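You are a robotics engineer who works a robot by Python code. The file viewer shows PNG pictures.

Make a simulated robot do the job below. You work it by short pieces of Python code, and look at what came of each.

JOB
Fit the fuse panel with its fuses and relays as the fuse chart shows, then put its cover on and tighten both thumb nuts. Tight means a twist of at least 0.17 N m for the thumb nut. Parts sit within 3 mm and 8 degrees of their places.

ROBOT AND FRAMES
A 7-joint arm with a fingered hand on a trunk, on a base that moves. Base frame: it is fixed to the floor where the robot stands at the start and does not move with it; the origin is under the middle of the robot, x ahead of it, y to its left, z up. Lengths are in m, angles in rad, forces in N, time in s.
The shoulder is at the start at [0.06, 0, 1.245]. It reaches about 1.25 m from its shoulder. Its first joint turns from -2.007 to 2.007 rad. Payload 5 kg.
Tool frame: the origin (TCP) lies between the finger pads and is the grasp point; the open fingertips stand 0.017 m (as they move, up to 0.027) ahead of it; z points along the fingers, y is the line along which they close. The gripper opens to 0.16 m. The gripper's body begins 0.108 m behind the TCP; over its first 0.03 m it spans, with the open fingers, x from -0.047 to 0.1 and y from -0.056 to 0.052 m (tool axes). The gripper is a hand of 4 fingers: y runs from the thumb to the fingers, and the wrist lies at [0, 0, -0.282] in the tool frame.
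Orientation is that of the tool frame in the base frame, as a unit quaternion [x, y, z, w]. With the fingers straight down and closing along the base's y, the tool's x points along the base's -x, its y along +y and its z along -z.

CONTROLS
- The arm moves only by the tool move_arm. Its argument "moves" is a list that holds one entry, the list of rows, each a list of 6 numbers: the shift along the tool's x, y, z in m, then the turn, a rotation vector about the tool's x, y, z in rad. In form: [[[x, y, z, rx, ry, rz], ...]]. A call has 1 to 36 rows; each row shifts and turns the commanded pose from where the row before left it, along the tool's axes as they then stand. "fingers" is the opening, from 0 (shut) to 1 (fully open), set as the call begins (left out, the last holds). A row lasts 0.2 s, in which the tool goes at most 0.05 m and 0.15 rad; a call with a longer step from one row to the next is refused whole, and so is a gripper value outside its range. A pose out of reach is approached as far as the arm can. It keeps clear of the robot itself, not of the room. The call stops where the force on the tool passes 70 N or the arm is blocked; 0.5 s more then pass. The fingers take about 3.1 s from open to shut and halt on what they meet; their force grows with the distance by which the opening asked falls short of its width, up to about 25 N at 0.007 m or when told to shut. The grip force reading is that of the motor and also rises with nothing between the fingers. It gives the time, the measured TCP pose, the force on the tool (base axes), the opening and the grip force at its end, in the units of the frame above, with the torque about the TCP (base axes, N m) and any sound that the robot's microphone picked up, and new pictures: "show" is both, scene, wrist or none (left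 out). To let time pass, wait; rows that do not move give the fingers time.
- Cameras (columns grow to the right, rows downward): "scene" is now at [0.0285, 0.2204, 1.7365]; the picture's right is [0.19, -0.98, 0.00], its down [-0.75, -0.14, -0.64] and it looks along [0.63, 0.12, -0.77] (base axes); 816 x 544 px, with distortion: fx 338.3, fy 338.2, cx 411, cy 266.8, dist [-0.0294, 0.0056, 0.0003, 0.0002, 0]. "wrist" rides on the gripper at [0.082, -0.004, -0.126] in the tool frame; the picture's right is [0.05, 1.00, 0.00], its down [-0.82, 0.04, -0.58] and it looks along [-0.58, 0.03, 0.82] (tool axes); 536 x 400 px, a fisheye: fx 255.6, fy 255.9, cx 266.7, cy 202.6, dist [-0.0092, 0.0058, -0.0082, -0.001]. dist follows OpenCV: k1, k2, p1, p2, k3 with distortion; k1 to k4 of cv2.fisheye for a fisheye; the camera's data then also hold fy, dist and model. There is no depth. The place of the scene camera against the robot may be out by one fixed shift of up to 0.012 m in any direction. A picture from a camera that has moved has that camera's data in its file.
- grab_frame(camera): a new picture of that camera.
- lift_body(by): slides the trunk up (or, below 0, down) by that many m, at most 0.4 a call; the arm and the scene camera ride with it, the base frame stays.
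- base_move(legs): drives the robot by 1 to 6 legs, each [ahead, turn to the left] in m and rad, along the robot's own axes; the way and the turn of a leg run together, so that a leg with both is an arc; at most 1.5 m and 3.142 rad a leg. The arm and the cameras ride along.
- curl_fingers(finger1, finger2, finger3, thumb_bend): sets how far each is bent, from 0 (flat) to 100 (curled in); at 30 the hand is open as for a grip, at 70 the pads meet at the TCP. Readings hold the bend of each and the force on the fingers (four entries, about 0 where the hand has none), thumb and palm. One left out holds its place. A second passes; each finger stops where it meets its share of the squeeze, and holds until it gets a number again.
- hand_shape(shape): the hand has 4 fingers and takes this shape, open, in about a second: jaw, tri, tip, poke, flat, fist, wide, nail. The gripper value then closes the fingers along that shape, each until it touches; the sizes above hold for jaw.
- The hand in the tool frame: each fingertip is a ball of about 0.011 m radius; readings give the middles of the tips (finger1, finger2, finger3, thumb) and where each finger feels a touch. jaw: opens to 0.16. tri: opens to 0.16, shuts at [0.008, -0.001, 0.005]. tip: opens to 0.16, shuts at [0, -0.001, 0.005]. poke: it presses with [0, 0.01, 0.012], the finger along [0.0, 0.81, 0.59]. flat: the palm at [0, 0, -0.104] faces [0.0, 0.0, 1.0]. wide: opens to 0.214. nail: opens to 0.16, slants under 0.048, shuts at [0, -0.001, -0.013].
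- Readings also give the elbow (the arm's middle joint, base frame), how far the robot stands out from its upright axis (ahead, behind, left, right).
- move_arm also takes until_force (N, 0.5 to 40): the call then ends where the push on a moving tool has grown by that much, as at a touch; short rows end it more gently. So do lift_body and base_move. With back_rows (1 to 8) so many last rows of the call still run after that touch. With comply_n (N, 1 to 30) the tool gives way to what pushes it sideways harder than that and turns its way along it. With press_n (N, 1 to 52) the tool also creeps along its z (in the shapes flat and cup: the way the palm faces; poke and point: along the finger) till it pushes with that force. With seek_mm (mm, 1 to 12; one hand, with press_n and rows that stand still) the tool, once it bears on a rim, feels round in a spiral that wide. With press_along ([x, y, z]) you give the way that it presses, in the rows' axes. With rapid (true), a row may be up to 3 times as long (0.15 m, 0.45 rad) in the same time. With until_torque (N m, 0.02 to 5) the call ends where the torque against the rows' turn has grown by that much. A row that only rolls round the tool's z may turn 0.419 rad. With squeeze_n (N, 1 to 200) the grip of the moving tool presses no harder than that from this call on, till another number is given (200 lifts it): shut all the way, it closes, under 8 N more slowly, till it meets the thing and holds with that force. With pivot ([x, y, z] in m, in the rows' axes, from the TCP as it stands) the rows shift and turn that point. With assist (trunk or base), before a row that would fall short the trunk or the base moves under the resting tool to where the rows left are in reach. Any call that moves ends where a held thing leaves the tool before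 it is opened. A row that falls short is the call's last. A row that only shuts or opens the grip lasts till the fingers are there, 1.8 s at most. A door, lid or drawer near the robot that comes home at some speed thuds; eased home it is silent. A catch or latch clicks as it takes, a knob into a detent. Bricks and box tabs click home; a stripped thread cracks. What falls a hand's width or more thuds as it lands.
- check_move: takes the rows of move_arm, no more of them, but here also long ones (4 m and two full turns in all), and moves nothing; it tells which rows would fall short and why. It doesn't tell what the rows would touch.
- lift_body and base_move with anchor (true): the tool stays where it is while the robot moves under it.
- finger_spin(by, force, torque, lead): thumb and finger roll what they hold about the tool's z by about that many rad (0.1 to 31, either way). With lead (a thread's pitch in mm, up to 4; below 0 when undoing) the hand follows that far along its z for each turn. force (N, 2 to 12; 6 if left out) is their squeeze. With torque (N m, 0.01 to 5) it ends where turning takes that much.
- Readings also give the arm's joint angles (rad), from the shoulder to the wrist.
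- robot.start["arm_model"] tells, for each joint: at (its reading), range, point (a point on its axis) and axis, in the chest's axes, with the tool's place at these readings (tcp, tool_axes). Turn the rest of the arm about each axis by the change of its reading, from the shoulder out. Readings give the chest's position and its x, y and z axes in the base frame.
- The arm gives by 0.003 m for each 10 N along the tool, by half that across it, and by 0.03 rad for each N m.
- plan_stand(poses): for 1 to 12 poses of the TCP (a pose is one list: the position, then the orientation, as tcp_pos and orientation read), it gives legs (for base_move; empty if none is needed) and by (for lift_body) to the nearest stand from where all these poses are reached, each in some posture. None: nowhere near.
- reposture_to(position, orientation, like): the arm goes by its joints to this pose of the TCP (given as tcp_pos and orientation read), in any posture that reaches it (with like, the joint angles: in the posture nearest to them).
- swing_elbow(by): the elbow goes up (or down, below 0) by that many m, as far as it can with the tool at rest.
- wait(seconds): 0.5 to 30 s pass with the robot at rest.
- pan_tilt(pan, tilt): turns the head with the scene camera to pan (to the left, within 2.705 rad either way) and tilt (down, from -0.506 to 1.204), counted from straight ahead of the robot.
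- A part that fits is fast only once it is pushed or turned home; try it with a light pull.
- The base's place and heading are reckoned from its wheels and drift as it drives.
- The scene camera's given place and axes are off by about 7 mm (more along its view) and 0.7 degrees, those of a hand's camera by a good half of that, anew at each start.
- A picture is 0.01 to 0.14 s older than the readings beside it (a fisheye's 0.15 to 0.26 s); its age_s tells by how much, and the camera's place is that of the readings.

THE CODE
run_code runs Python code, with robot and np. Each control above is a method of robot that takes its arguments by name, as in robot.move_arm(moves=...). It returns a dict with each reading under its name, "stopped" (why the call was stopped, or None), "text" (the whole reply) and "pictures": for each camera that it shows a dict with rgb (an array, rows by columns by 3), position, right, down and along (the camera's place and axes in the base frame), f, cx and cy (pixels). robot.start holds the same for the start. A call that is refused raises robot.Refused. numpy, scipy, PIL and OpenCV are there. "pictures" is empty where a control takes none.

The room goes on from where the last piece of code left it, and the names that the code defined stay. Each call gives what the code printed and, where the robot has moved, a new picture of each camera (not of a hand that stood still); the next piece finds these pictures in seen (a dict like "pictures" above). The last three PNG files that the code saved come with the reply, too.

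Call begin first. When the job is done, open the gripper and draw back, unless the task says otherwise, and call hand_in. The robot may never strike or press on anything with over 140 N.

Request:
begin()

```text
The code runs in /workdir/runs/start0.
t: 0.0
tcp_pos: [0.402, 0.4973, 1.135]
orientation: [0.0, 1.0, 0.0, 0.0]
ft_force: [-1.1, 0.2, 0.0]
wrist_torque: [0.0, 0.02, -0.05]
gripper_width: 0.1599
gripper_force: 0.0
shape: jaw
bend: [30.0, 30.0, 30.0, 30.0]
finger forces: [0.0, 0.0, 0.1, 0.0, 0.1, 0.1]
fingertips: [[0.0298, 0.0898, 0.0064], [0.0002, 0.0897, 0.0073], [-0.0294, 0.0897, 0.0073], [-0.0003, -0.0919, 0.0041]]
joint angles: [-0.684, 0.408, 0.349, 1.908, -0.18, 0.857, -0.445]
elbow: [0.2326, 0.1597, 1.6867]
trunk travel left (down, up): [-0.6, 0.39]
robot x, y, heading: [-0.0008, -0.0039, 0.001]
stands out: [0.464, 0.31, 0.599, 0.35]
chest position: [0.0001, 0.0001, 1.2446]
chest axes: [[1.0, 0.0, 0.0], [0.0, 1.0, -0.0003], [0.0, 0.0003, 1.0]]
head pan, tilt: [0.188, 0.873]
at 0 s; pictures: scene, wrist
```

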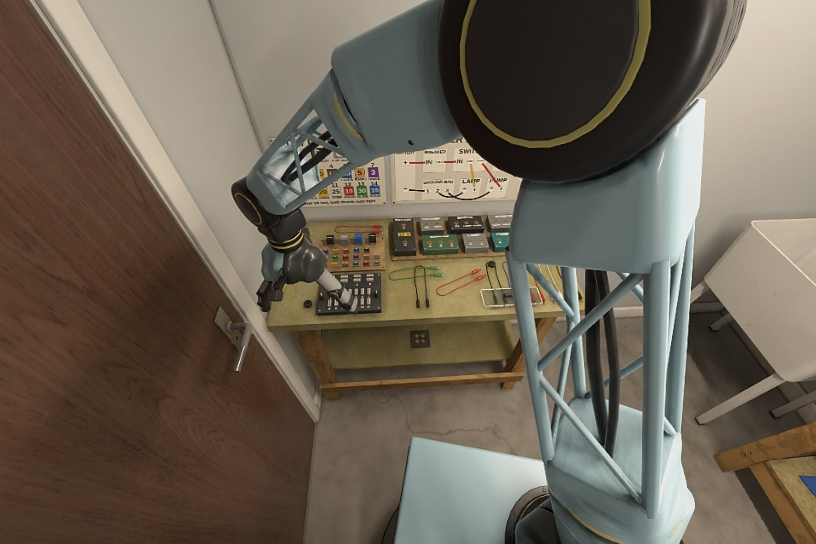

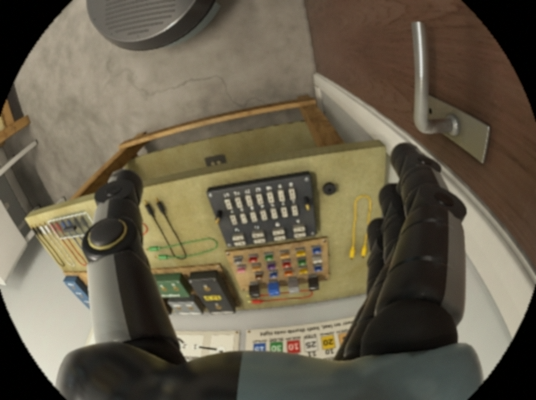

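```python
import pprint
s=robot.start
for k,v in s.items():
    if k not in('pictures',):
        print(k, v)
for k,p in s['pictures'].items():
    print(k,{a:b for a,b in p.items() if a!='rgb'})
from PIL import Image
im=Image.fromarray(s['pictures']['scene']['rgb'])
im.crop((250,130,600,350)).resize((1400,880),Image.LANCZOS).save('a.png')
im=Image.fromarray(s['pictures']['wrist']['rgb'])
im.crop((170,140,400,370)).resize((1150,1150),Image.LANCZOS).rotate(180).save('b.png')
```

```text
stopped None
text t: 0.0
tcp_pos: [0.402, 0.4973, 1.135]
orientation: [0.0, 1.0, 0.0, 0.0]
ft_force: [-1.1, 0.2, 0.0]
wrist_torque: [0.0, 0.02, -0.05]
gripper_width: 0.1599
gripper_force: 0.0
shape: jaw
bend: [30.0, 30.0, 30.0, 30.0]
finger forces: [0.0, 0.0, 0.1, 0.0, 0.1, 0.1]
fingertips: [[0.0298, 0.0898, 0.0064], [0.0002, 0.0897, 0.0073], [-0.0294, 0.0897, 0.0073], [-0.0003, -0.0919, 0.0041]]
joint angles: [-0.684, 0.408, 0.349, 1.908, -0.18, 0.857, -0.445]
elbow: [0.2326, 0.1597, 1.6867]
trunk travel left (down, up): [-0.6, 0.39]
robot x, y, heading: [-0.0008, -0.0039, 0.001]
stands out: [0.464, 0.31, 0.599, 0.35]
chest position: [0.0001, 0.0001, 1.2446]
chest axes: [[1.0, 0.0, 0.0], [0.0, 1.0, -0.0003], [0.0, 0.0003, 1.0]]
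head pan, tilt: [0.188, 0.873]
t 0.0
tcp_pos [0.402, 0.4973, 1.135]
orientation [0.0, 1.0, 0.0, 0.0]
ft_force [-1.1, 0.2, 0.0]
wrist_torque [0.0, 0.02, -0.05]
gripper_width 0.1599
gripper_force 0.0
shape jaw
bend [30.0, 30.0, 30.0, 30.0]
finger forces [0.0, 0.0, 0.1, 0.0, 0.1, 0.1]
fingertips [[0.0298, 0.0898, 0.0064], [0.0002, 0.0897, 0.0073], [-0.0294, 0.0897, 0.0073], [-0.0003, -0.0919, 0.0041]]
joint angles [-0.684, 0.408, 0.349, 1.908, -0.18, 0.857, -0.445]
elbow [0.2326, 0.1597, 1.6867]
trunk travel left (down, up) [-0.6, 0.39]
robot x, y, heading [-0.0008, -0.0039, 0.001]
stands out [0.464, 0.31, 0.599, 0.35]
chest position [0.0001, 0.0001, 1.2446]
chest axes [[1.0, 0.0, 0.0], [0.0, 1.0, -0.0003], [0.0, 0.0003, 1.0]]
head pan, tilt [0.188, 0.873]
arm_model {'at': [-0.68365, 0.40788, 0.34924, 1.90747, -0.18047, 0.85678, -0.44576], 'range': [[-1.95477, 1.95477], [-0.31416, 2.70526], [-2.56563, 2.56563], [0.03491, 2.56563], [-2.86234, 2.86234], [-2.00713, 2.00713], [-3.00197, 3.00197]], 'point': [[0.0599, -0.0003, -0.0999], [0.0599, -0.0003, 0.0001], [0.106, 0.0372, 0.1376], [0.233, 0.1596, 0.4423], [0.3, 0.2819, 0.3779], [0.4021, 0.4956, 0.1727], [0.4021, 0.4957, 0.1027]], 'axis': [[0.0, 0.0003, -1.0], [-0.6316, 0.7753, 0.0002], [0.3074, 0.2503, 0.9181], [-0.837, 0.5301, 0.1358], [0.3257, 0.682, -0.6548], [-0.9023, 0.4311, 0.0001], [0.0, 0.0002, -1.0]], 'slides': [False, False, False, False, False, False, False], 'tcp': [0.4021, 0.4957, -0.109], 'tool_axes': [[-1.0, 0.0, 0.0], [0.0, 1.0, 0.0002], [0.0, 0.0002, -1.0]]}
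scene {'position': array([0.0285, 0.2204, 1.7365]), 'right': array([ 1.867e-01, -9.824e-01,  2.000e-04]), 'down': array([-0.7529, -0.1432, -0.6424]), 'along': array([ 0.6311,  0.1197, -0.7664]), 'f': 338.3, 'cx': 411.0, 'cy': 266.8, 'fy': 338.2, 'dist': array([-0.0294,  0.0056,  0.0003,  0.0002,  0.    ]), 'model': 'radial', 'age_s': 0.121}
wrist {'position': array([0.3203, 0.492 , 1.2628]), 'right': array([-5.150e-02,  9.987e-01,  4.000e-04]), 'down': array([0.8161, 0.0418, 0.5765]), 'along': array([ 0.5757,  0.0301, -0.8172]), 'f': 255.6, 'cx': 266.7, 'cy': 202.6, 'fy': 255.9, 'dist': array([-0.0092,  0.0058, -0.0082, -0.001 ]), 'model': 'fisheye', 'age_s': 0.183}
at 0 s; pictures: a.png, b.png
```

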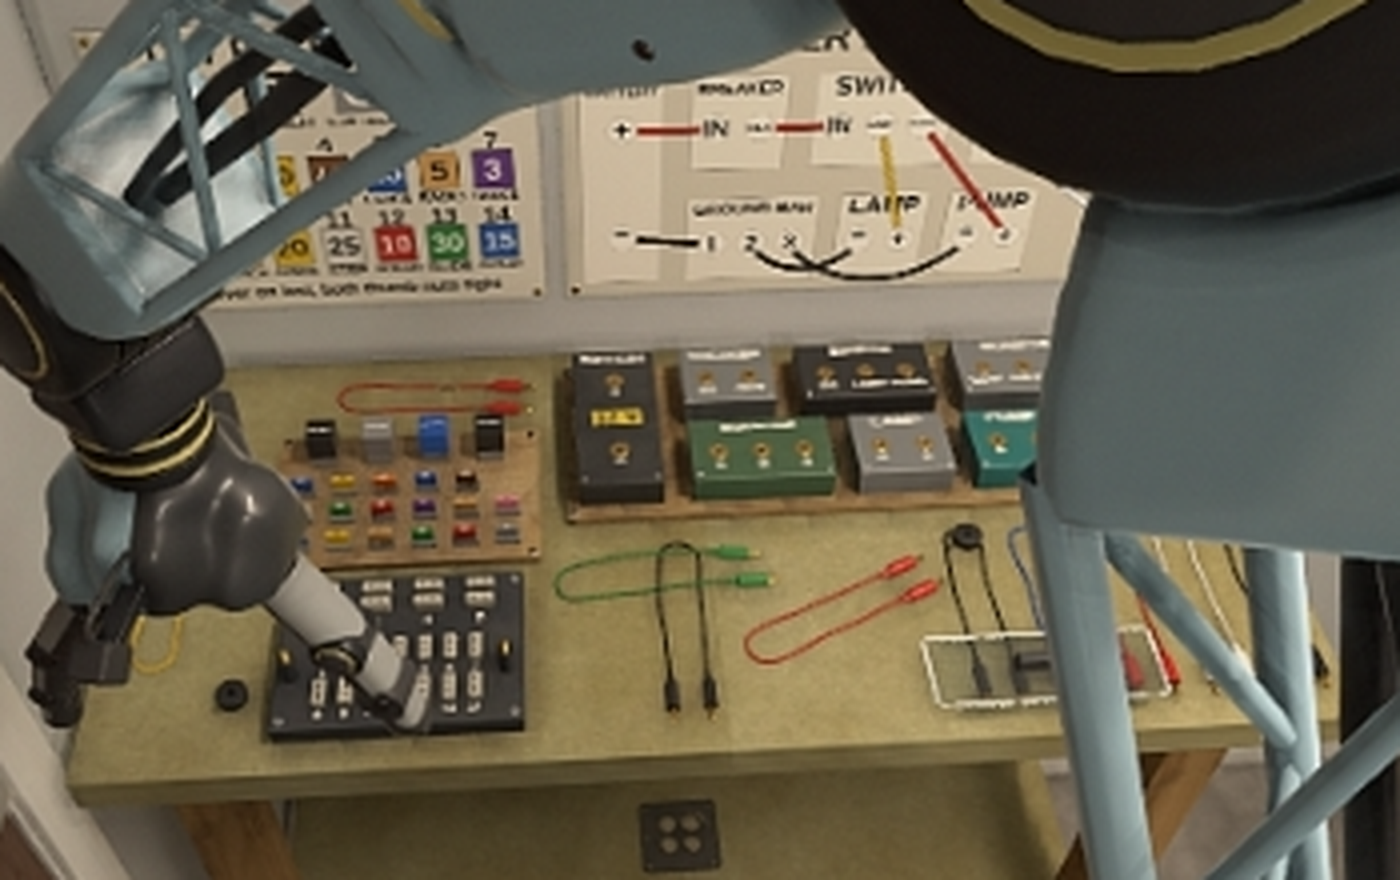

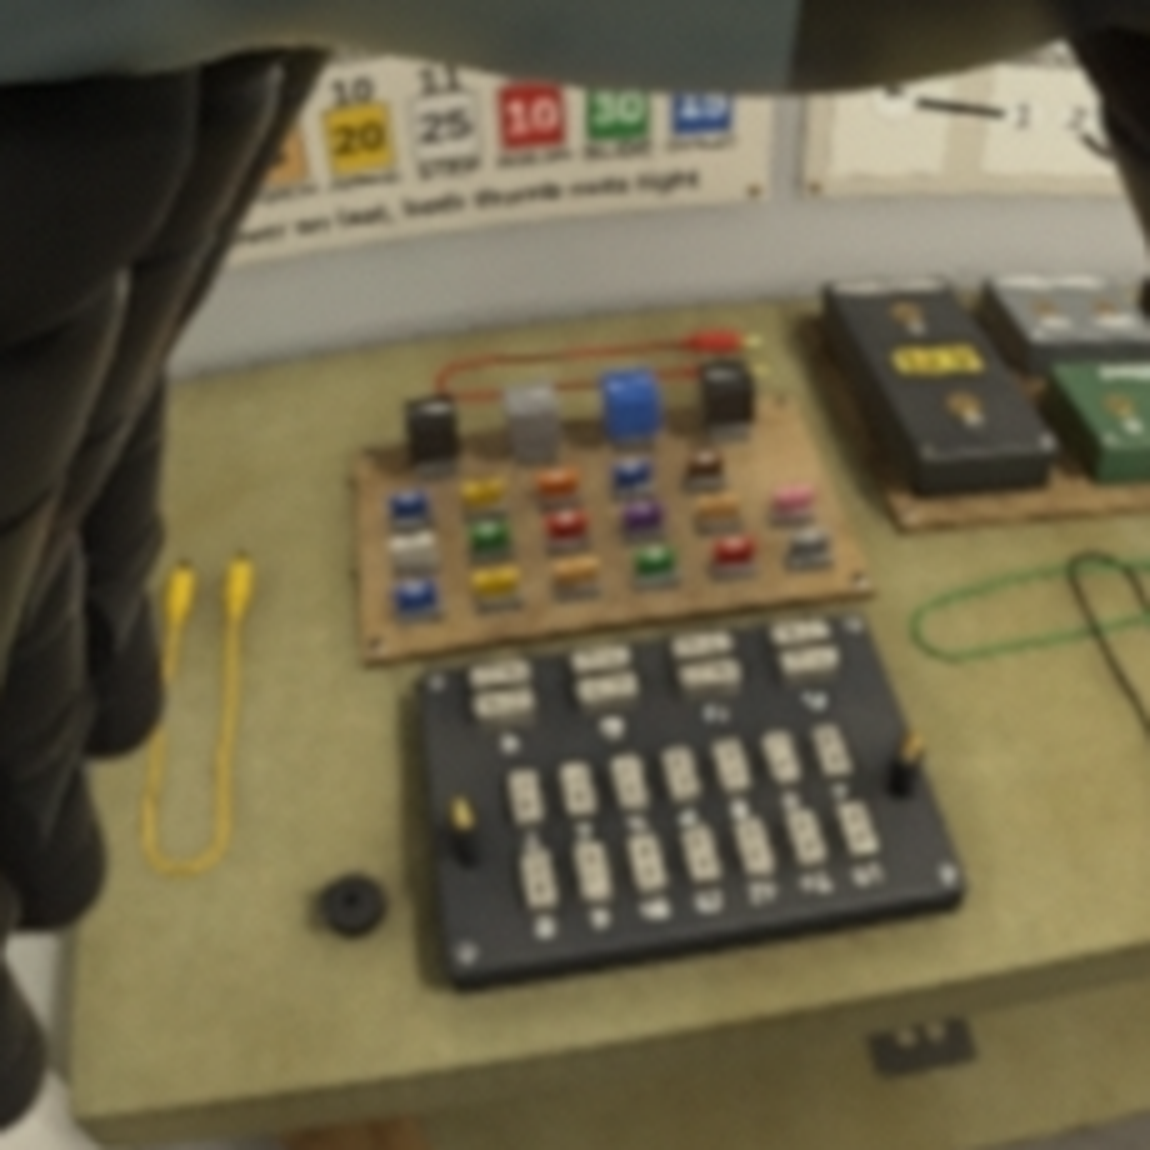

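```python
import cv2, time
from scipy.spatial.transform import Rotation as Rot
from PIL import Image, ImageDraw
np.set_printoptions(precision=4,suppress=True,linewidth=150)
def Kof(p): return np.array([[p['f'],0,p['cx']],[0,p.get('fy',p['f']),p['cy']],[0,0,1.]])
def Rof(p):
    R=np.array([p['right'],p['down'],p['along']],float).T
    u,_,vt=np.linalg.svd(R); return u@vt
def ray(p,u,v):
    pt=np.array([[[u,v]]],float)
    if p['model']=='fisheye': n=cv2.fisheye.undistortPoints(pt,Kof(p),np.array(p['dist'],float))[0,0]
    else: n=cv2.undistortPoints(pt,Kof(p),np.array(p['dist'],float))[0,0]
    d=Rof(p)@np.array([n[0],n[1],1.]); return np.array(p['position'],float),d/np.linalg.norm(d)
def proj(p,X):
    X=np.atleast_2d(np.array(X,float)); c=(X-p['position'])@Rof(p)
    if p['model']=='fisheye':
        r=np.hypot(c[:,0],c[:,1]); th=np.arctan2(r,c[:,2]); k=p['dist']
        td=th*(1+k[0]*th**2+k[1]*th**4+k[2]*th**6+k[3]*th**8)
        s=td/np.maximum(r,1e-12)
        return np.c_[p['f']*c[:,0]*s+p['cx'],p['fy']*c[:,1]*s+p['cy']]
    return cv2.projectPoints(c.reshape(-1,1,3),np.zeros(3),np.zeros(3),Kof(p),np.array(p['dist'],float))[0].reshape(-1,2)
def onz(p,u,v,z):
    o,d=ray(p,u,v); return o+d*(z-o[2])/d[2]
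def tri(obs):
    A=np.zeros((3,3));b=np.zeros(3);rs=[]
    for p,u,v in obs:
        o,d=ray(p,u,v);M=np.eye(3)-np.outer(d,d);A+=M;b+=M@o;rs.append((o,M))
    X=np.linalg.solve(A,b); return X,[round(float(np.linalg.norm(M@(X-o))),4) for o,M in rs]
S0=robot.start['pictures']['scene'];W0=robot.start['pictures']['wrist']
def sa(x,y): return (S0,250+x/4-.5,130+y/4-.5)
def wb(x,y): return (W0,170+(1150-x)/5-.5,140+(1150-y)/5-.5)
for n,a,b in [('nut',(231,692),(352,903)),('panel FR',(523,718),(960,890)),('panel FL',(268,728),(455,970)),('trayFR',(540,558),(872,590)),('blue relay',(433,425),(630,385)),('table FL',(68,775),(80,1115)),('chart BR',(538,292),(755,190))]:
    print(n,tri([sa(*a),wb(*b)]))
```

```text
nut (array([0.4503, 0.5638, 1.037 ]), [0.0067, 0.0067])
panel FR (array([0.5399, 0.4069, 0.916 ]), [0.0063, 0.0063])
panel FL (array([0.4581, 0.5507, 0.9913]), [0.0091, 0.0091])
trayFR (array([0.6792, 0.4291, 0.9199]), [0.0022, 0.0022])
blue relay (array([0.758 , 0.5312, 0.9631]), [0.004, 0.004])
table FL (array([0.4947, 0.77  , 0.7819]), [0.0148, 0.0148])
chart BR (array([0.917 , 0.4812, 0.9786]), [0.005, 0.005])
at 0 s; pictures: none, as the robot has not moved
```

```python
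last={'r':robot.start}
def upd(r):
    last['r']=r; return r
def pose():
    r=last['r']; return np.array(r['tcp_pos'],float),Rot.from_quat(r['orientation'])
def rows_to(p1,R1,p0=None,R0=None,step=0.04,rstep=0.12,nmin=1):
    if p0 is None: p0,R0=pose()
    p1=np.array(p1,float)
    if R1 is None: R1=R0
    rv=(R0.inv()*R1).as_rotvec()
    n=int(max(nmin,np.ceil(np.linalg.norm(p1-p0)/step),np.ceil(np.linalg.norm(rv)/rstep)))
    rows=[];R=R0
    for i in range(n):
        d=R.inv().apply((p1-p0)/n)
        rows.append([float(x) for x in list(d)+list(rv/n)])
        R=R*Rot.from_rotvec(rv/n)
    return rows
def brief(r):
    e=Rot.from_quat(r['orientation'])
    print('t',r['t'],'pos',r['tcp_pos'],'q',r['orientation'],'F',r['ft_force'],'T',r['wrist_torque'],'w',r['gripper_width'],'ff',r['finger forces'],'stop',r['stopped'])
def mv(rows,**kw):
    r=upd(robot.move_arm(moves=[rows],**kw)); return r
def goto(p1,R1=None,step=0.04,rstep=0.12,quiet=False,**kw):
    rows=rows_to(p1,R1,step=step,rstep=rstep)
    while len(rows)>36:
        k2={k:v for k,v in kw.items() if k!='show'}
        r=mv(rows[:36],**k2); rows=rows[36:]
        if r['stopped']: brief(r); return r
    r=mv(rows,**kw)
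    if not quiet or r['stopped']: brief(r)
    return r
DOWN=Rot.from_quat([0,1,0,0])
r=goto([0.45,0.2,1.135],DOWN,show='both')
print(r['text'])
W1=r['pictures']['wrist'];S1=r['pictures']['scene']
def crop(p,box,s,name,rot=False):
    im=Image.fromarray(p['rgb']).crop(box); im=im.resize((int(im.width*s),int(im.height*s)),Image.BICUBIC)
    if rot: im=im.rotate(180)
    im.save(name)
crop(S1,(250,100,600,350),4,'a.png')
```

```text
t 2.1 pos [0.4489, 0.1962, 1.1352] q [0.0, 1.0, 0.003, 0.0] F [0.8, -0.1, 0.7] T [-0.02, -0.01, -0.01] w 0.1599 ff [0.0, 0.0, 0.1, 0.0, 0.0, 0.0] stop None
t: 2.1
tcp_pos: [0.4489, 0.1962, 1.1352]
orientation: [0.0, 1.0, 0.003, 0.0]
ft_force: [0.8, -0.1, 0.7]
wrist_torque: [-0.02, -0.01, -0.01]
gripper_width: 0.1599
gripper_force: 0.1
shape: jaw
bend: [30.0, 30.0, 30.0, 30.0]
finger forces: [0.0, 0.0, 0.1, 0.0, 0.0, 0.0]
fingertips: [[0.0308, 0.0898, 0.0057], [0.0005, 0.0902, 0.0059], [-0.0306, 0.0899, 0.0062], [-0.0003, -0.0919, 0.0041]]
joint angles: [-0.223, 0.119, 0.255, 2.307, -0.038, 0.719, -1.066]
elbow: [0.1521, 0.0348, 1.739]
joints allow a turn about the tool's z of: [4.189, -1.92]
trunk travel left (down, up): [-0.6, 0.39]
robot x, y, heading: [-0.0008, -0.0039, 0.001]
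stands out: [0.518, 0.31, 0.35, 0.35]
chest position: [-0.0, 0.0001, 1.2446]
chest axes: [[1.0, 0.0001, 0.0], [-0.0001, 1.0, -0.0002], [0.0, 0.0002, 1.0]]
head pan, tilt: [0.188, 0.873]
at 2 s; pictures: scene, wrist, a.png
```

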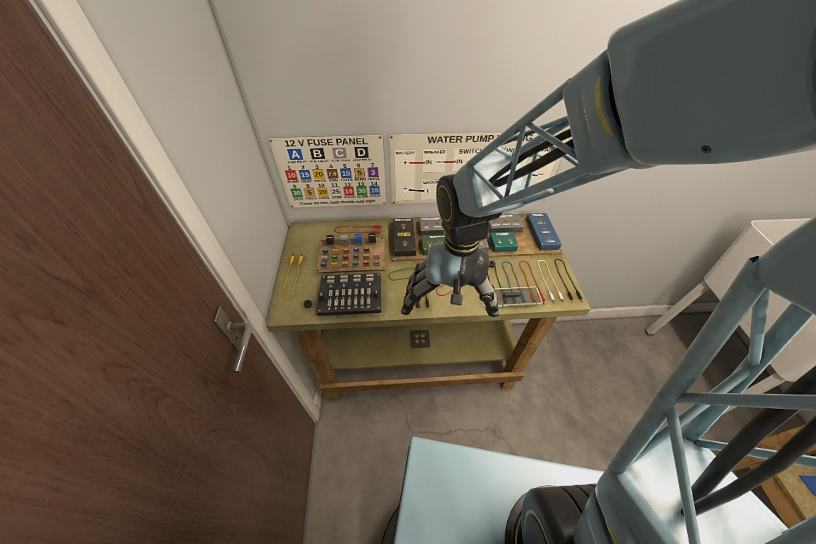

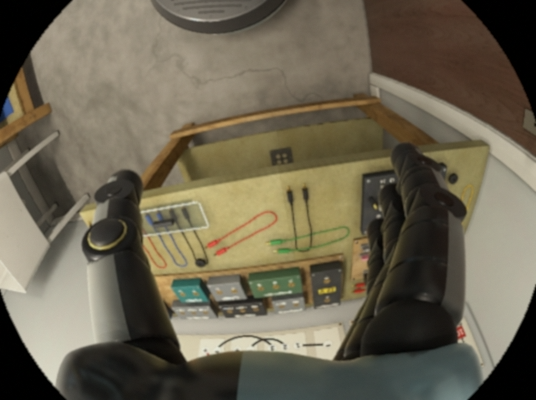

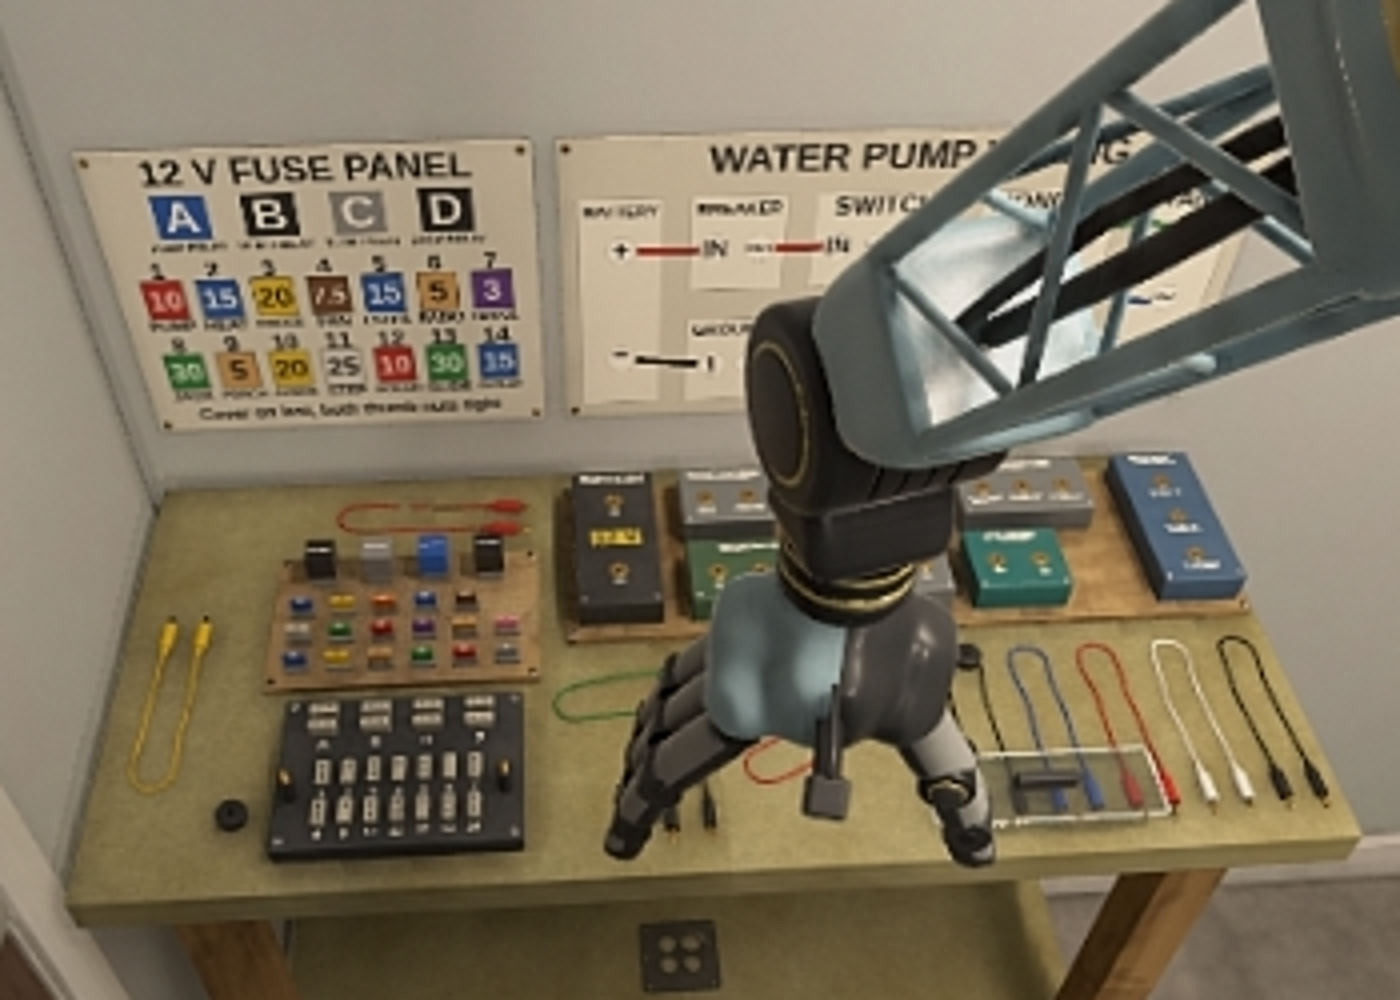

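```python
for n,a,b,c in [('nut',(307.3,303.3),(329.5,189.5),(453,178)),('panel FR',(380.3,311),(208,192),(364,176)),('blackplug1',(417.5,303),(160,204),(290,194)),('table FL',(266.5,324),(384,147),(488,146))]:
    print(n,tri([(S0,*a),(W0,*b),(W1,*c)]))
crop(W1,(60,120,500,380),3,'a.png',True)
crop(S1,(265,130,390,215),10,'b.png')
```

```text
nut (array([0.57  , 0.642 , 0.8404]), [0.0196, 0.0146, 0.0055])
panel FR (array([0.5752, 0.4012, 0.86  ]), [0.021, 0.0104, 0.0121])
blackplug1 (array([0.6304, 0.2821, 0.8439]), [0.0312, 0.0025, 0.029])
table FL (array([0.4817, 0.753 , 0.8136]), [0.0146, 0.0149, 0.0026])
at 2 s; pictures: a.png, b.png
```

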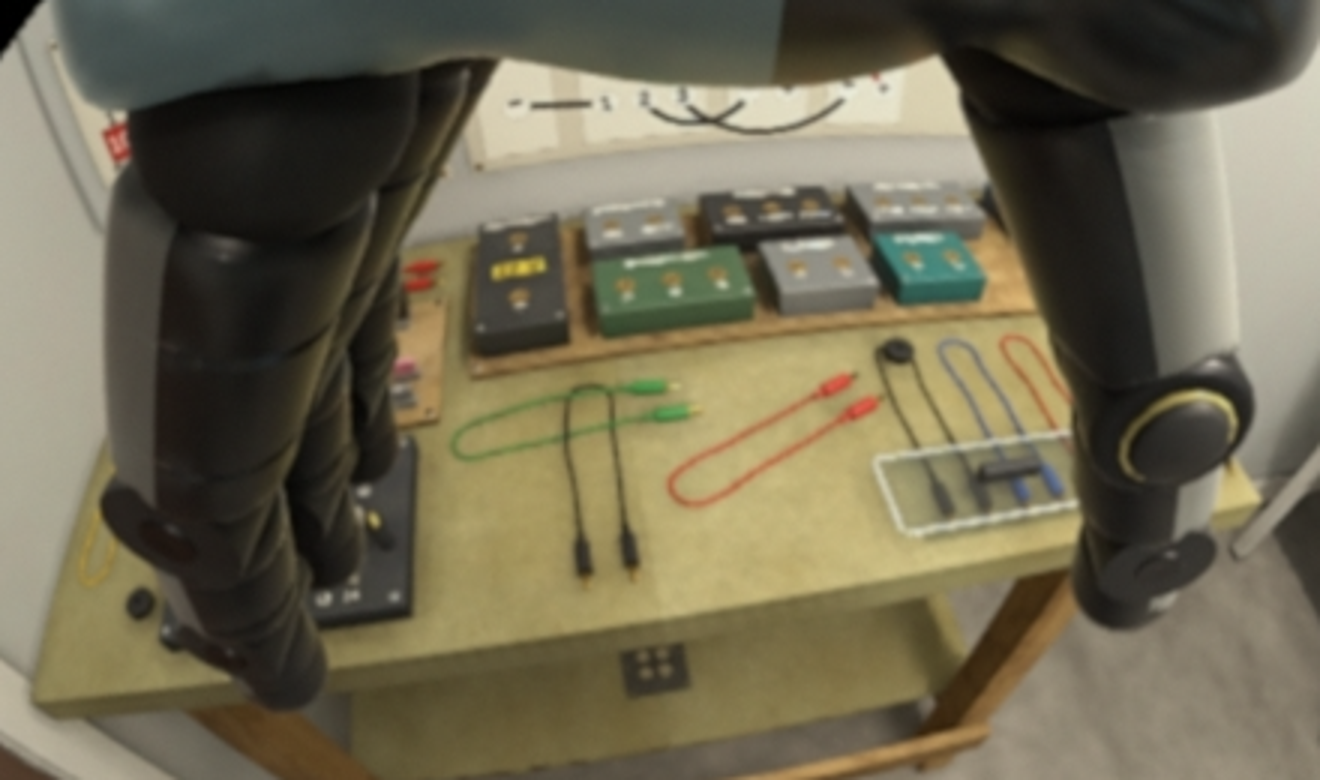

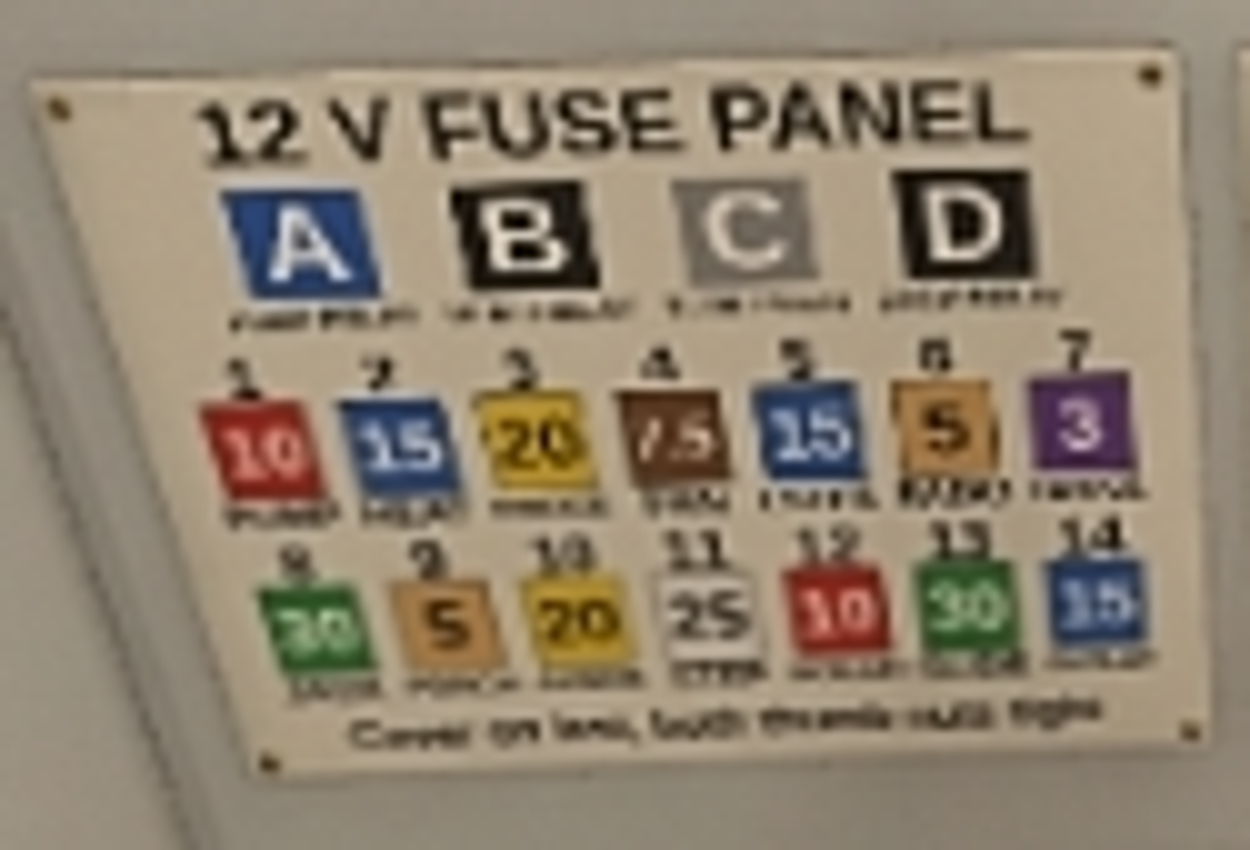

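```python
print('handle',tri([(S0,237,370),(W0,418,22)]))
for n,b,c in [('nut',(329.5,189.5),(453,178)),('panel FR',(208,192),(364,176)),('table FL',(384,147),(488,146))]:
    print(n,tri([(W0,*b),(W1,*c)]))
r=upd(robot.hand_shape(shape='tip')); brief(r)
r=goto([0.58,0.45,1.05],DOWN)
r=upd(robot.wait(seconds=0.5)); print(r['text'])
W2=robot.grab_frame(camera='wrist'); print(W2.keys())
```

```text
handle (array([0.2604, 0.6636, 0.9924]), [0.0077, 0.0077])
nut (array([0.5698, 0.6262, 0.8533]), [0.0016, 0.0016])
panel FR (array([0.5849, 0.3928, 0.8566]), [0.0021, 0.0021])
table FL (array([0.4775, 0.7243, 0.8391]), [0.0003, 0.0003])
t 3.0 pos [0.4493, 0.197, 1.1361] q [0.0, 1.0, 0.0, 0.0] F [0.2, -0.5, 0.0] T [-0.02, 0.0, 0.0] w 0.1599 ff [0.1, 0.0, 0.1, 0.0, 0.0, 0.0] stop None
t 5.1 pos [0.5788, 0.4504, 1.0504] q [0.0, 1.0, -0.002, -0.002] F [0.1, 0.0, 0.2] T [0.04, -0.03, 0.03] w 0.1599 ff [0.0, 0.0, 0.0, 0.0, 0.0, 0.0] stop None
t: 5.6
tcp_pos: [0.5787, 0.4501, 1.0502]
orientation: [0.0, 1.0, 0.0, -0.001]
ft_force: [0.5, -0.3, -0.3]
mean force: [0.25, -0.39, 0.02]
wrist_torque: [0.0, -0.01, -0.06]
gripper_width: 0.1599
gripper_force: 0.0
shape: tip
bend: [2.0, 30.0, 2.0, 30.0]
finger forces: [0.0, 0.1, 0.1, 0.1, 0.0, 0.1]
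fingertips: [[0.0295, 0.1232, -0.0133], [0.0005, 0.0902, 0.0059], [-0.0299, 0.1232, -0.0132], [0.0007, -0.093, 0.0045]]
joint angles: [-0.543, 0.641, 0.236, 1.719, -0.194, 0.805, -0.703]
elbow: [0.3391, 0.1798, 1.6192]
trunk travel left (down, up): [-0.6, 0.39]
robot x, y, heading: [-0.0008, -0.0039, 0.001]
stands out: [0.647, 0.31, 0.588, 0.35]
chest position: [0.0001, 0.0001, 1.2449]
chest axes: [[1.0, 0.0001, -0.0001], [-0.0001, 1.0, -0.0002], [0.0001, 0.0002, 1.0]]
head pan, tilt: [0.188, 0.873]
dict_keys(['stopped', 'text', 'taken', 'pictures'])
at 6 s; pictures: scene, wrist
```

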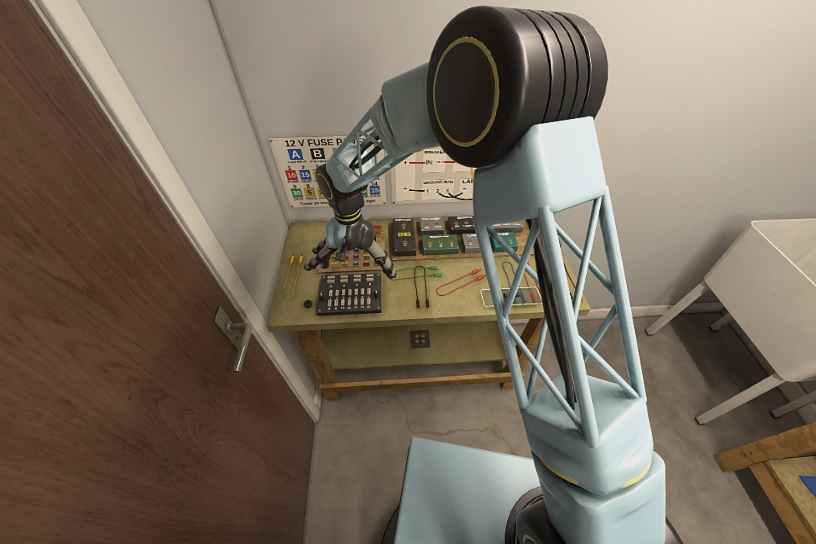

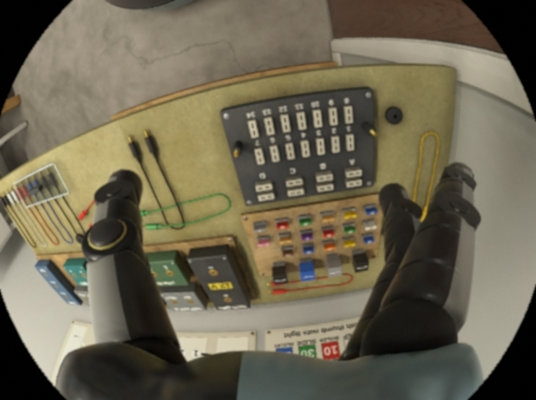

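```python
W2=W2['pictures']['wrist']
print(onz(W0,170,48,0.1),onz(W0,170,48,0.25),onz(W1,225,33,0.1),onz(W1,225,33,0.25))
print('edge',onz(W1,488,146,0.84),onz(W1,250,181,0.84),onz(W1,90,215,0.84))
r=goto([0.55,0.40,1.10],DOWN)
r=upd(robot.base_move(legs=[[0,0.45],[0.15,0],[0,-0.25]],anchor=True)); print(r['text'])
```

```text
[0.3182 0.0597 0.1   ] [0.3185 0.1155 0.25  ] [0.3111 0.0169 0.1   ] [0.3183 0.0395 0.25  ]
edge [0.477 0.723 0.84 ] [0.6163 0.1754 0.84  ] [ 0.7254 -0.2349  0.84  ]
t 6.5 pos [0.5507, 0.4, 1.0988] q [0.0, 1.0, 0.001, 0.001] F [0.2, -0.6, -0.7] T [-0.01, 0.02, -0.01] w 0.1599 ff [0.0, 0.0, 0.0, 0.0, 0.1, 0.0] stop None
t: 16.6
tcp_pos: [0.5543, 0.3969, 1.0987]
orientation: [0.001, 1.0, -0.001, 0.003]
ft_force: [-0.3, 0.7, -0.2]
wrist_torque: [0.03, -0.01, 0.03]
gripper_width: 0.1599
gripper_force: 0.0
shape: tip
bend: [2.0, 30.0, 2.0, 30.0]
finger forces: [0.0, 0.0, 0.0, 0.0, 0.0, 0.0]
fingertips: [[0.0295, 0.1232, -0.0133], [0.0005, 0.0902, 0.0059], [-0.0299, 0.1232, -0.0132], [0.0007, -0.093, 0.0045]]
joint angles: [-0.297, 0.253, 0.26, 2.239, -0.115, 0.658, -0.728]
elbow: [0.3347, 0.1663, 1.72]
trunk travel left (down, up): [-0.6, 0.39]
robot x, y, heading: [0.1417, 0.0647, 0.208]
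stands out: [0.543, 0.31, 0.384, 0.35]
chest position: [0.138, 0.0646, 1.245]
chest axes: [[0.9796, 0.2009, -0.0001], [-0.2009, 0.9796, -0.0003], [0.0001, 0.0003, 1.0]]
head pan, tilt: [0.188, 0.873]
at 17 s; pictures: scene, wrist
```

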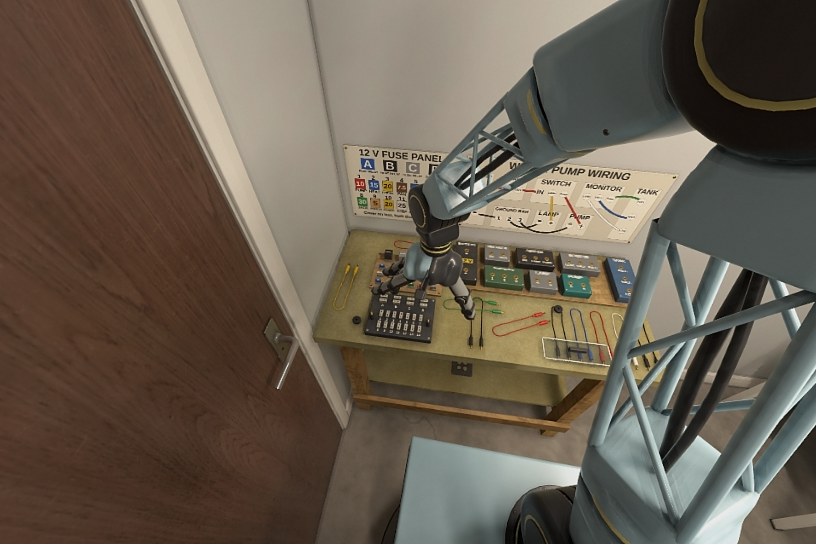

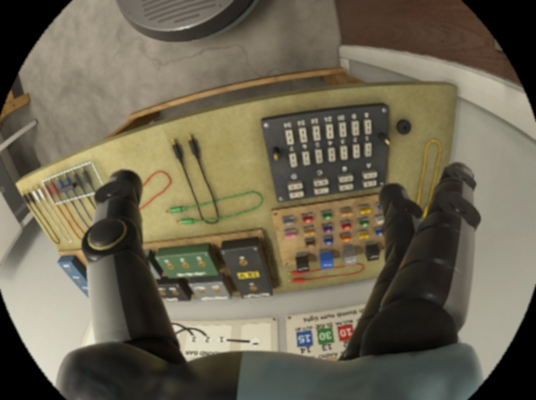

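```python
def RY(yaw): return Rot.from_euler('z',yaw)*DOWN
YB=0.254
views=[]
def snap(tag=None,wait=0.5):
    r=upd(robot.wait(seconds=wait))
    p=robot.grab_frame(camera='wrist')['pictures']['wrist']
    p['tcp']=np.array(r['tcp_pos']);p['q']=np.array(r['orientation']);p['tag']=tag;p['tips']=np.array(r['fingertips']);p['joints']=r['joint angles']
    return p
r=goto([0.60,0.50,0.97],RY(YB)); views.append(snap())
r=goto([0.72,0.53,0.97],RY(YB)); views.append(snap())
print(views[0]['position'],views[0]['tcp'],views[0]['q'],views[0]['right'])
crop(views[0],(130,60,400,330),4.5,'a.png',True)
crop(views[1],(130,60,400,330),4.5,'b.png',True)
```

```text
t 18.1 pos [0.5983, 0.5009, 0.9694] q [-0.126, 0.992, -0.004, -0.003] F [-0.4, -0.5, -0.1] T [0.0, -0.04, 0.0] w 0.1599 ff [0.0, 0.0, 0.1, 0.0, 0.0, 0.1] stop None
t 19.8 pos [0.7203, 0.5305, 0.9709] q [-0.129, 0.992, 0.001, -0.002] F [-0.7, -0.2, 0.3] T [0.0, -0.04, 0.0] w 0.1599 ff [0.0, 0.1, 0.0, 0.0, 0.0, 0.0] stop None
[0.521  0.4767 1.0967] [0.5984 0.5007 0.9696] [-0.124  0.992 -0.002 -0.001] [-0.2975  0.9547 -0.0047]
at 20 s; pictures: scene, wrist, a.png, b.png
```

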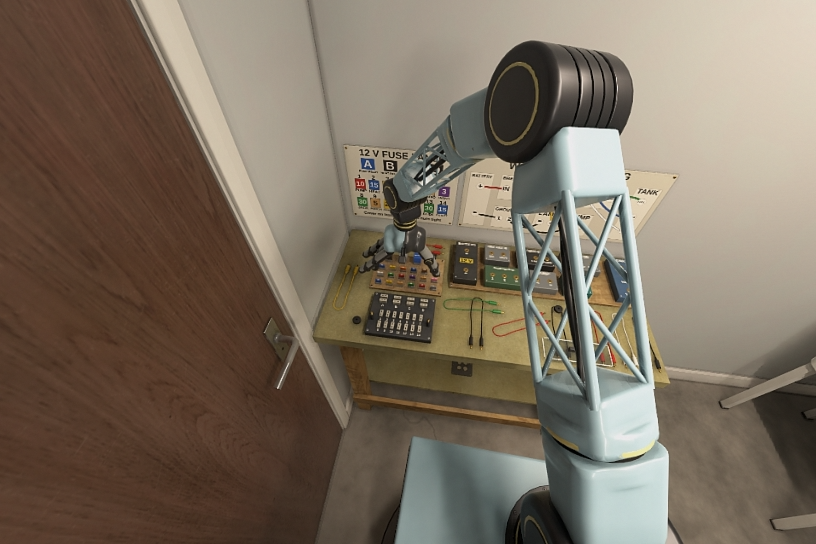

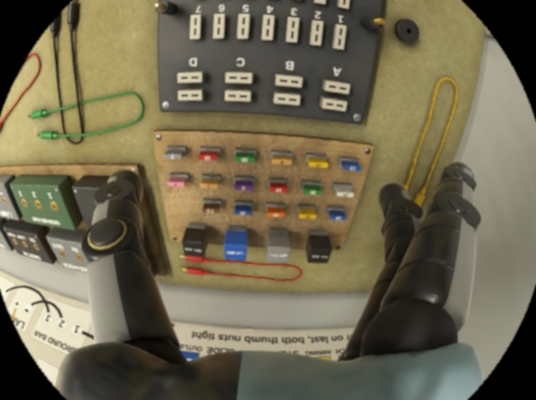

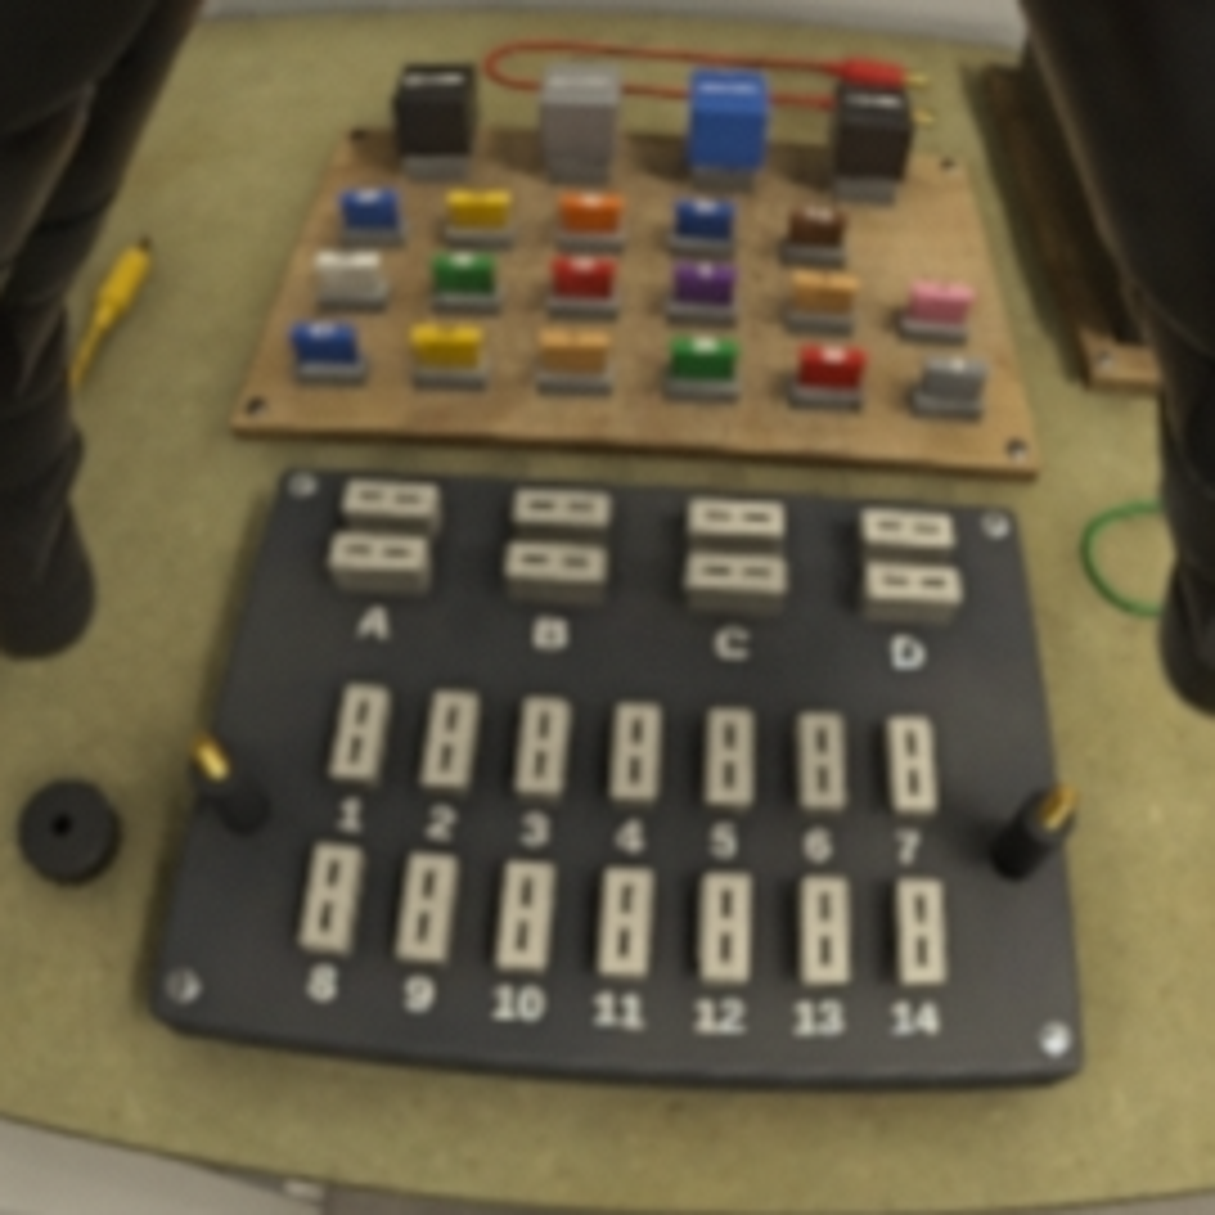

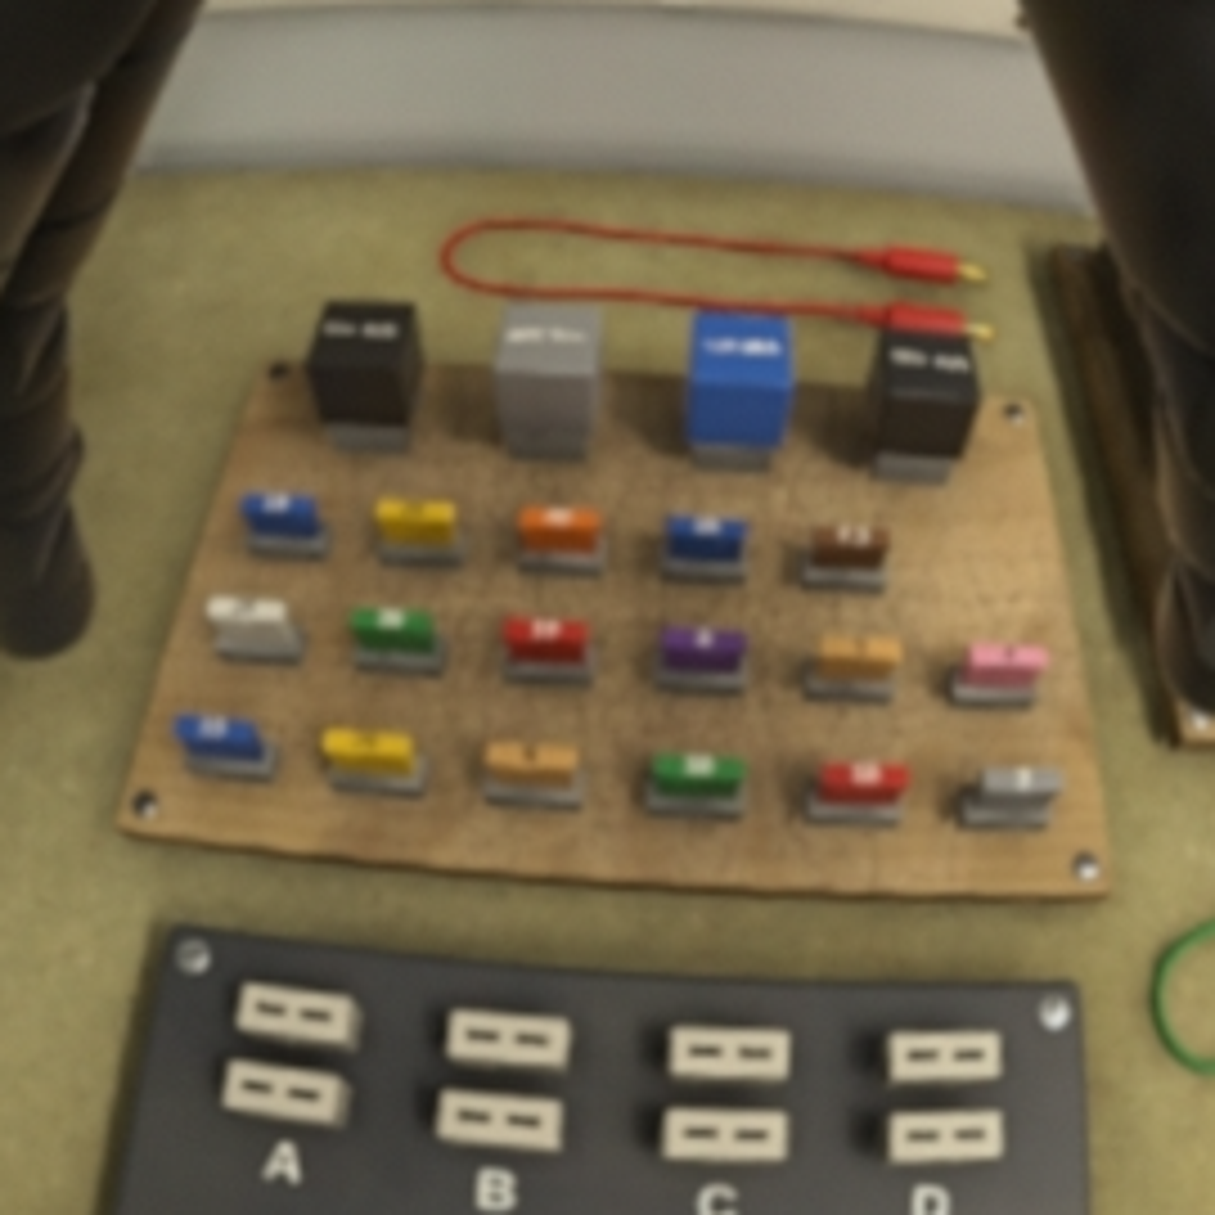

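```python
def cc(p,x,y,box=(130,60,400,330),s=4.5):  # rotated crop coords -> pixel
    return (p,box[2]-x/s-.5,box[3]-y/s-.5)
v0,v1=views[:2]
for n,a,b in [('A back',(392,499),(295,1012)),('A front',(380,551),(283,1090)),('D back',(908,528),(945,1054)),('D front',(914,582),(946,1135)),
  ('screwBL',(302,486),(193,956)),('screwBR',(995,524),(1054,1012)),('trayFL',(255,405),(146,803)),('trayFR',(1017,448),(1086,866)),('trayBR',(948,163),(1013,412)),
  ('relay1',(434,80),(361,329)),('relay3',(729,88),(742,346)),('relay4',(874,100),(930,362)),('green',(705,344),(698,766)),('blueFL',(320,331),(213,728)),('grey',(955,366),(1022,778)),('violet',(705,270),(704,639)),('brown',(820,215),(852,535))]:
    print(n,tri([cc(v0,*a),cc(v1,*b)]))
for n,a in [('1',(360,732)),('2',(451,740)),('7',(911,764)),('8',(330,898)),('14',(921,931))]:
    print(n,onz(*cc(v0,*a),0.865))
```

```text
A back (array([0.6705, 0.574 , 0.8822]), [0.0002, 0.0002])
A front (array([0.6553, 0.5703, 0.8824]), [0.0003, 0.0003])
D back (array([0.6993, 0.4533, 0.8826]), [0.0002, 0.0002])
D front (array([0.6838, 0.4497, 0.8829]), [0.0002, 0.0002])
screwBL (array([0.6746, 0.603 , 0.8721]), [0.0004, 0.0004])
screwBR (array([0.7154, 0.43  , 0.8737]), [0.0002, 0.0002])
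trayFL (array([0.7052, 0.6359, 0.8615]), [0.0009, 0.0009])
trayFR (array([0.7547, 0.4237, 0.8629]), [0.0003, 0.0003])
trayBR (array([0.8854, 0.4566, 0.8672]), [0.0003, 0.0003])
relay1 (array([0.8308, 0.6292, 0.8971]), [0.0006, 0.0006])
relay3 (array([0.8492, 0.5329, 0.9007]), [0.0002, 0.0002])
relay4 (array([0.8581, 0.4863, 0.9022]), [0.0, 0.0])
green (array([0.7458, 0.5154, 0.8817]), [0.0001, 0.0001])
blueFL (array([0.7221, 0.6193, 0.8796]), [0.0007, 0.0007])
grey (array([0.7634, 0.4469, 0.8796]), [0.0001, 0.0001])
violet (array([0.7755, 0.5224, 0.8825]), [0.0001, 0.0001])
brown (array([0.8146, 0.4954, 0.8819]), [0.0004, 0.0004])
1 [0.6176 0.5625 0.865 ]
2 [0.6224 0.5418 0.865 ]
7 [0.647  0.4401 0.865 ]
8 [0.5783 0.5532 0.865 ]
14 [0.6082 0.4306 0.865 ]
at 20 s; pictures: none, as the robot has not moved
```

```python
PC=np.array([0.635,0.50])
for yaw,xy,z in [(YB,(0.65,0.50),0.95),(YB,(0.65,0.44),0.96),(YB-0.8,(0.65,0.48),0.96),(YB-1.57,(0.65,0.48),0.95),(YB-1.57,(0.76,0.50),0.95),(YB-1.57,(0.70,0.44),1.0)]:
    r=goto([xy[0],xy[1],z],RY(yaw),rstep=0.14)
    if r['stopped']: break
    views.append(snap())
print(len(views),last['r']['joint angles'])
crop(views[2],(130,60,400,330),4.5,'a.png',True)
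crop(views[5],(130,30,400,300),4.5,'b.png',True)
crop(views[6],(130,30,400,300),4.5,'c.png',True)
```

```text
t 21.1 pos [0.6487, 0.5017, 0.9523] q [-0.128, 0.992, 0.0, 0.001] F [-0.4, -0.1, -0.4] T [-0.04, 0.03, -0.01] w 0.1599 ff [0.0, 0.0, 0.0, 0.0, 0.0, 0.0] stop None
t 22.4 pos [0.6506, 0.4385, 0.9597] q [-0.127, 0.992, 0.001, 0.0] F [0.2, -0.4, -0.2] T [0.0, -0.03, -0.01] w 0.1599 ff [0.0, 0.1, 0.0, 0.0, 0.0, 0.1] stop None
t 24.5 pos [0.6505, 0.4798, 0.9607] q [0.271, 0.962, 0.004, 0.002] F [0.9, -0.3, 0.5] T [0.05, -0.04, -0.01] w 0.1599 ff [0.1, 0.1, 0.0, 0.0, 0.0, 0.0] stop None
t 26.6 pos [0.6499, 0.4796, 0.9484] q [0.612, 0.791, 0.0, -0.001] F [0.3, -0.2, 0.9] T [0.0, 0.01, -0.02] w 0.1599 ff [0.1, 0.1, 0.0, 0.0, 0.0, 0.1] stop None
t 28.1 pos [0.7636, 0.4999, 0.9493] q [0.613, 0.79, -0.001, -0.001] F [0.1, 0.3, 0.3] T [0.02, -0.02, 0.0] w 0.1599 ff [0.1, 0.1, 0.1, 0.0, 0.0, 0.1] stop None
t 29.7 pos [0.6974, 0.4427, 1.0023] q [0.609, 0.793, 0.0, 0.003] F [-0.6, 0.0, 0.4] T [0.0, 0.0, 0.01] w 0.1599 ff [0.0, 0.0, 0.0, 0.1, 0.1, 0.0] stop None
8 [-0.548, 0.604, -0.152, 1.923, 0.138, 0.627, 0.251]
at 30 s; pictures: scene, wrist, a.png, b.png, c.png
```

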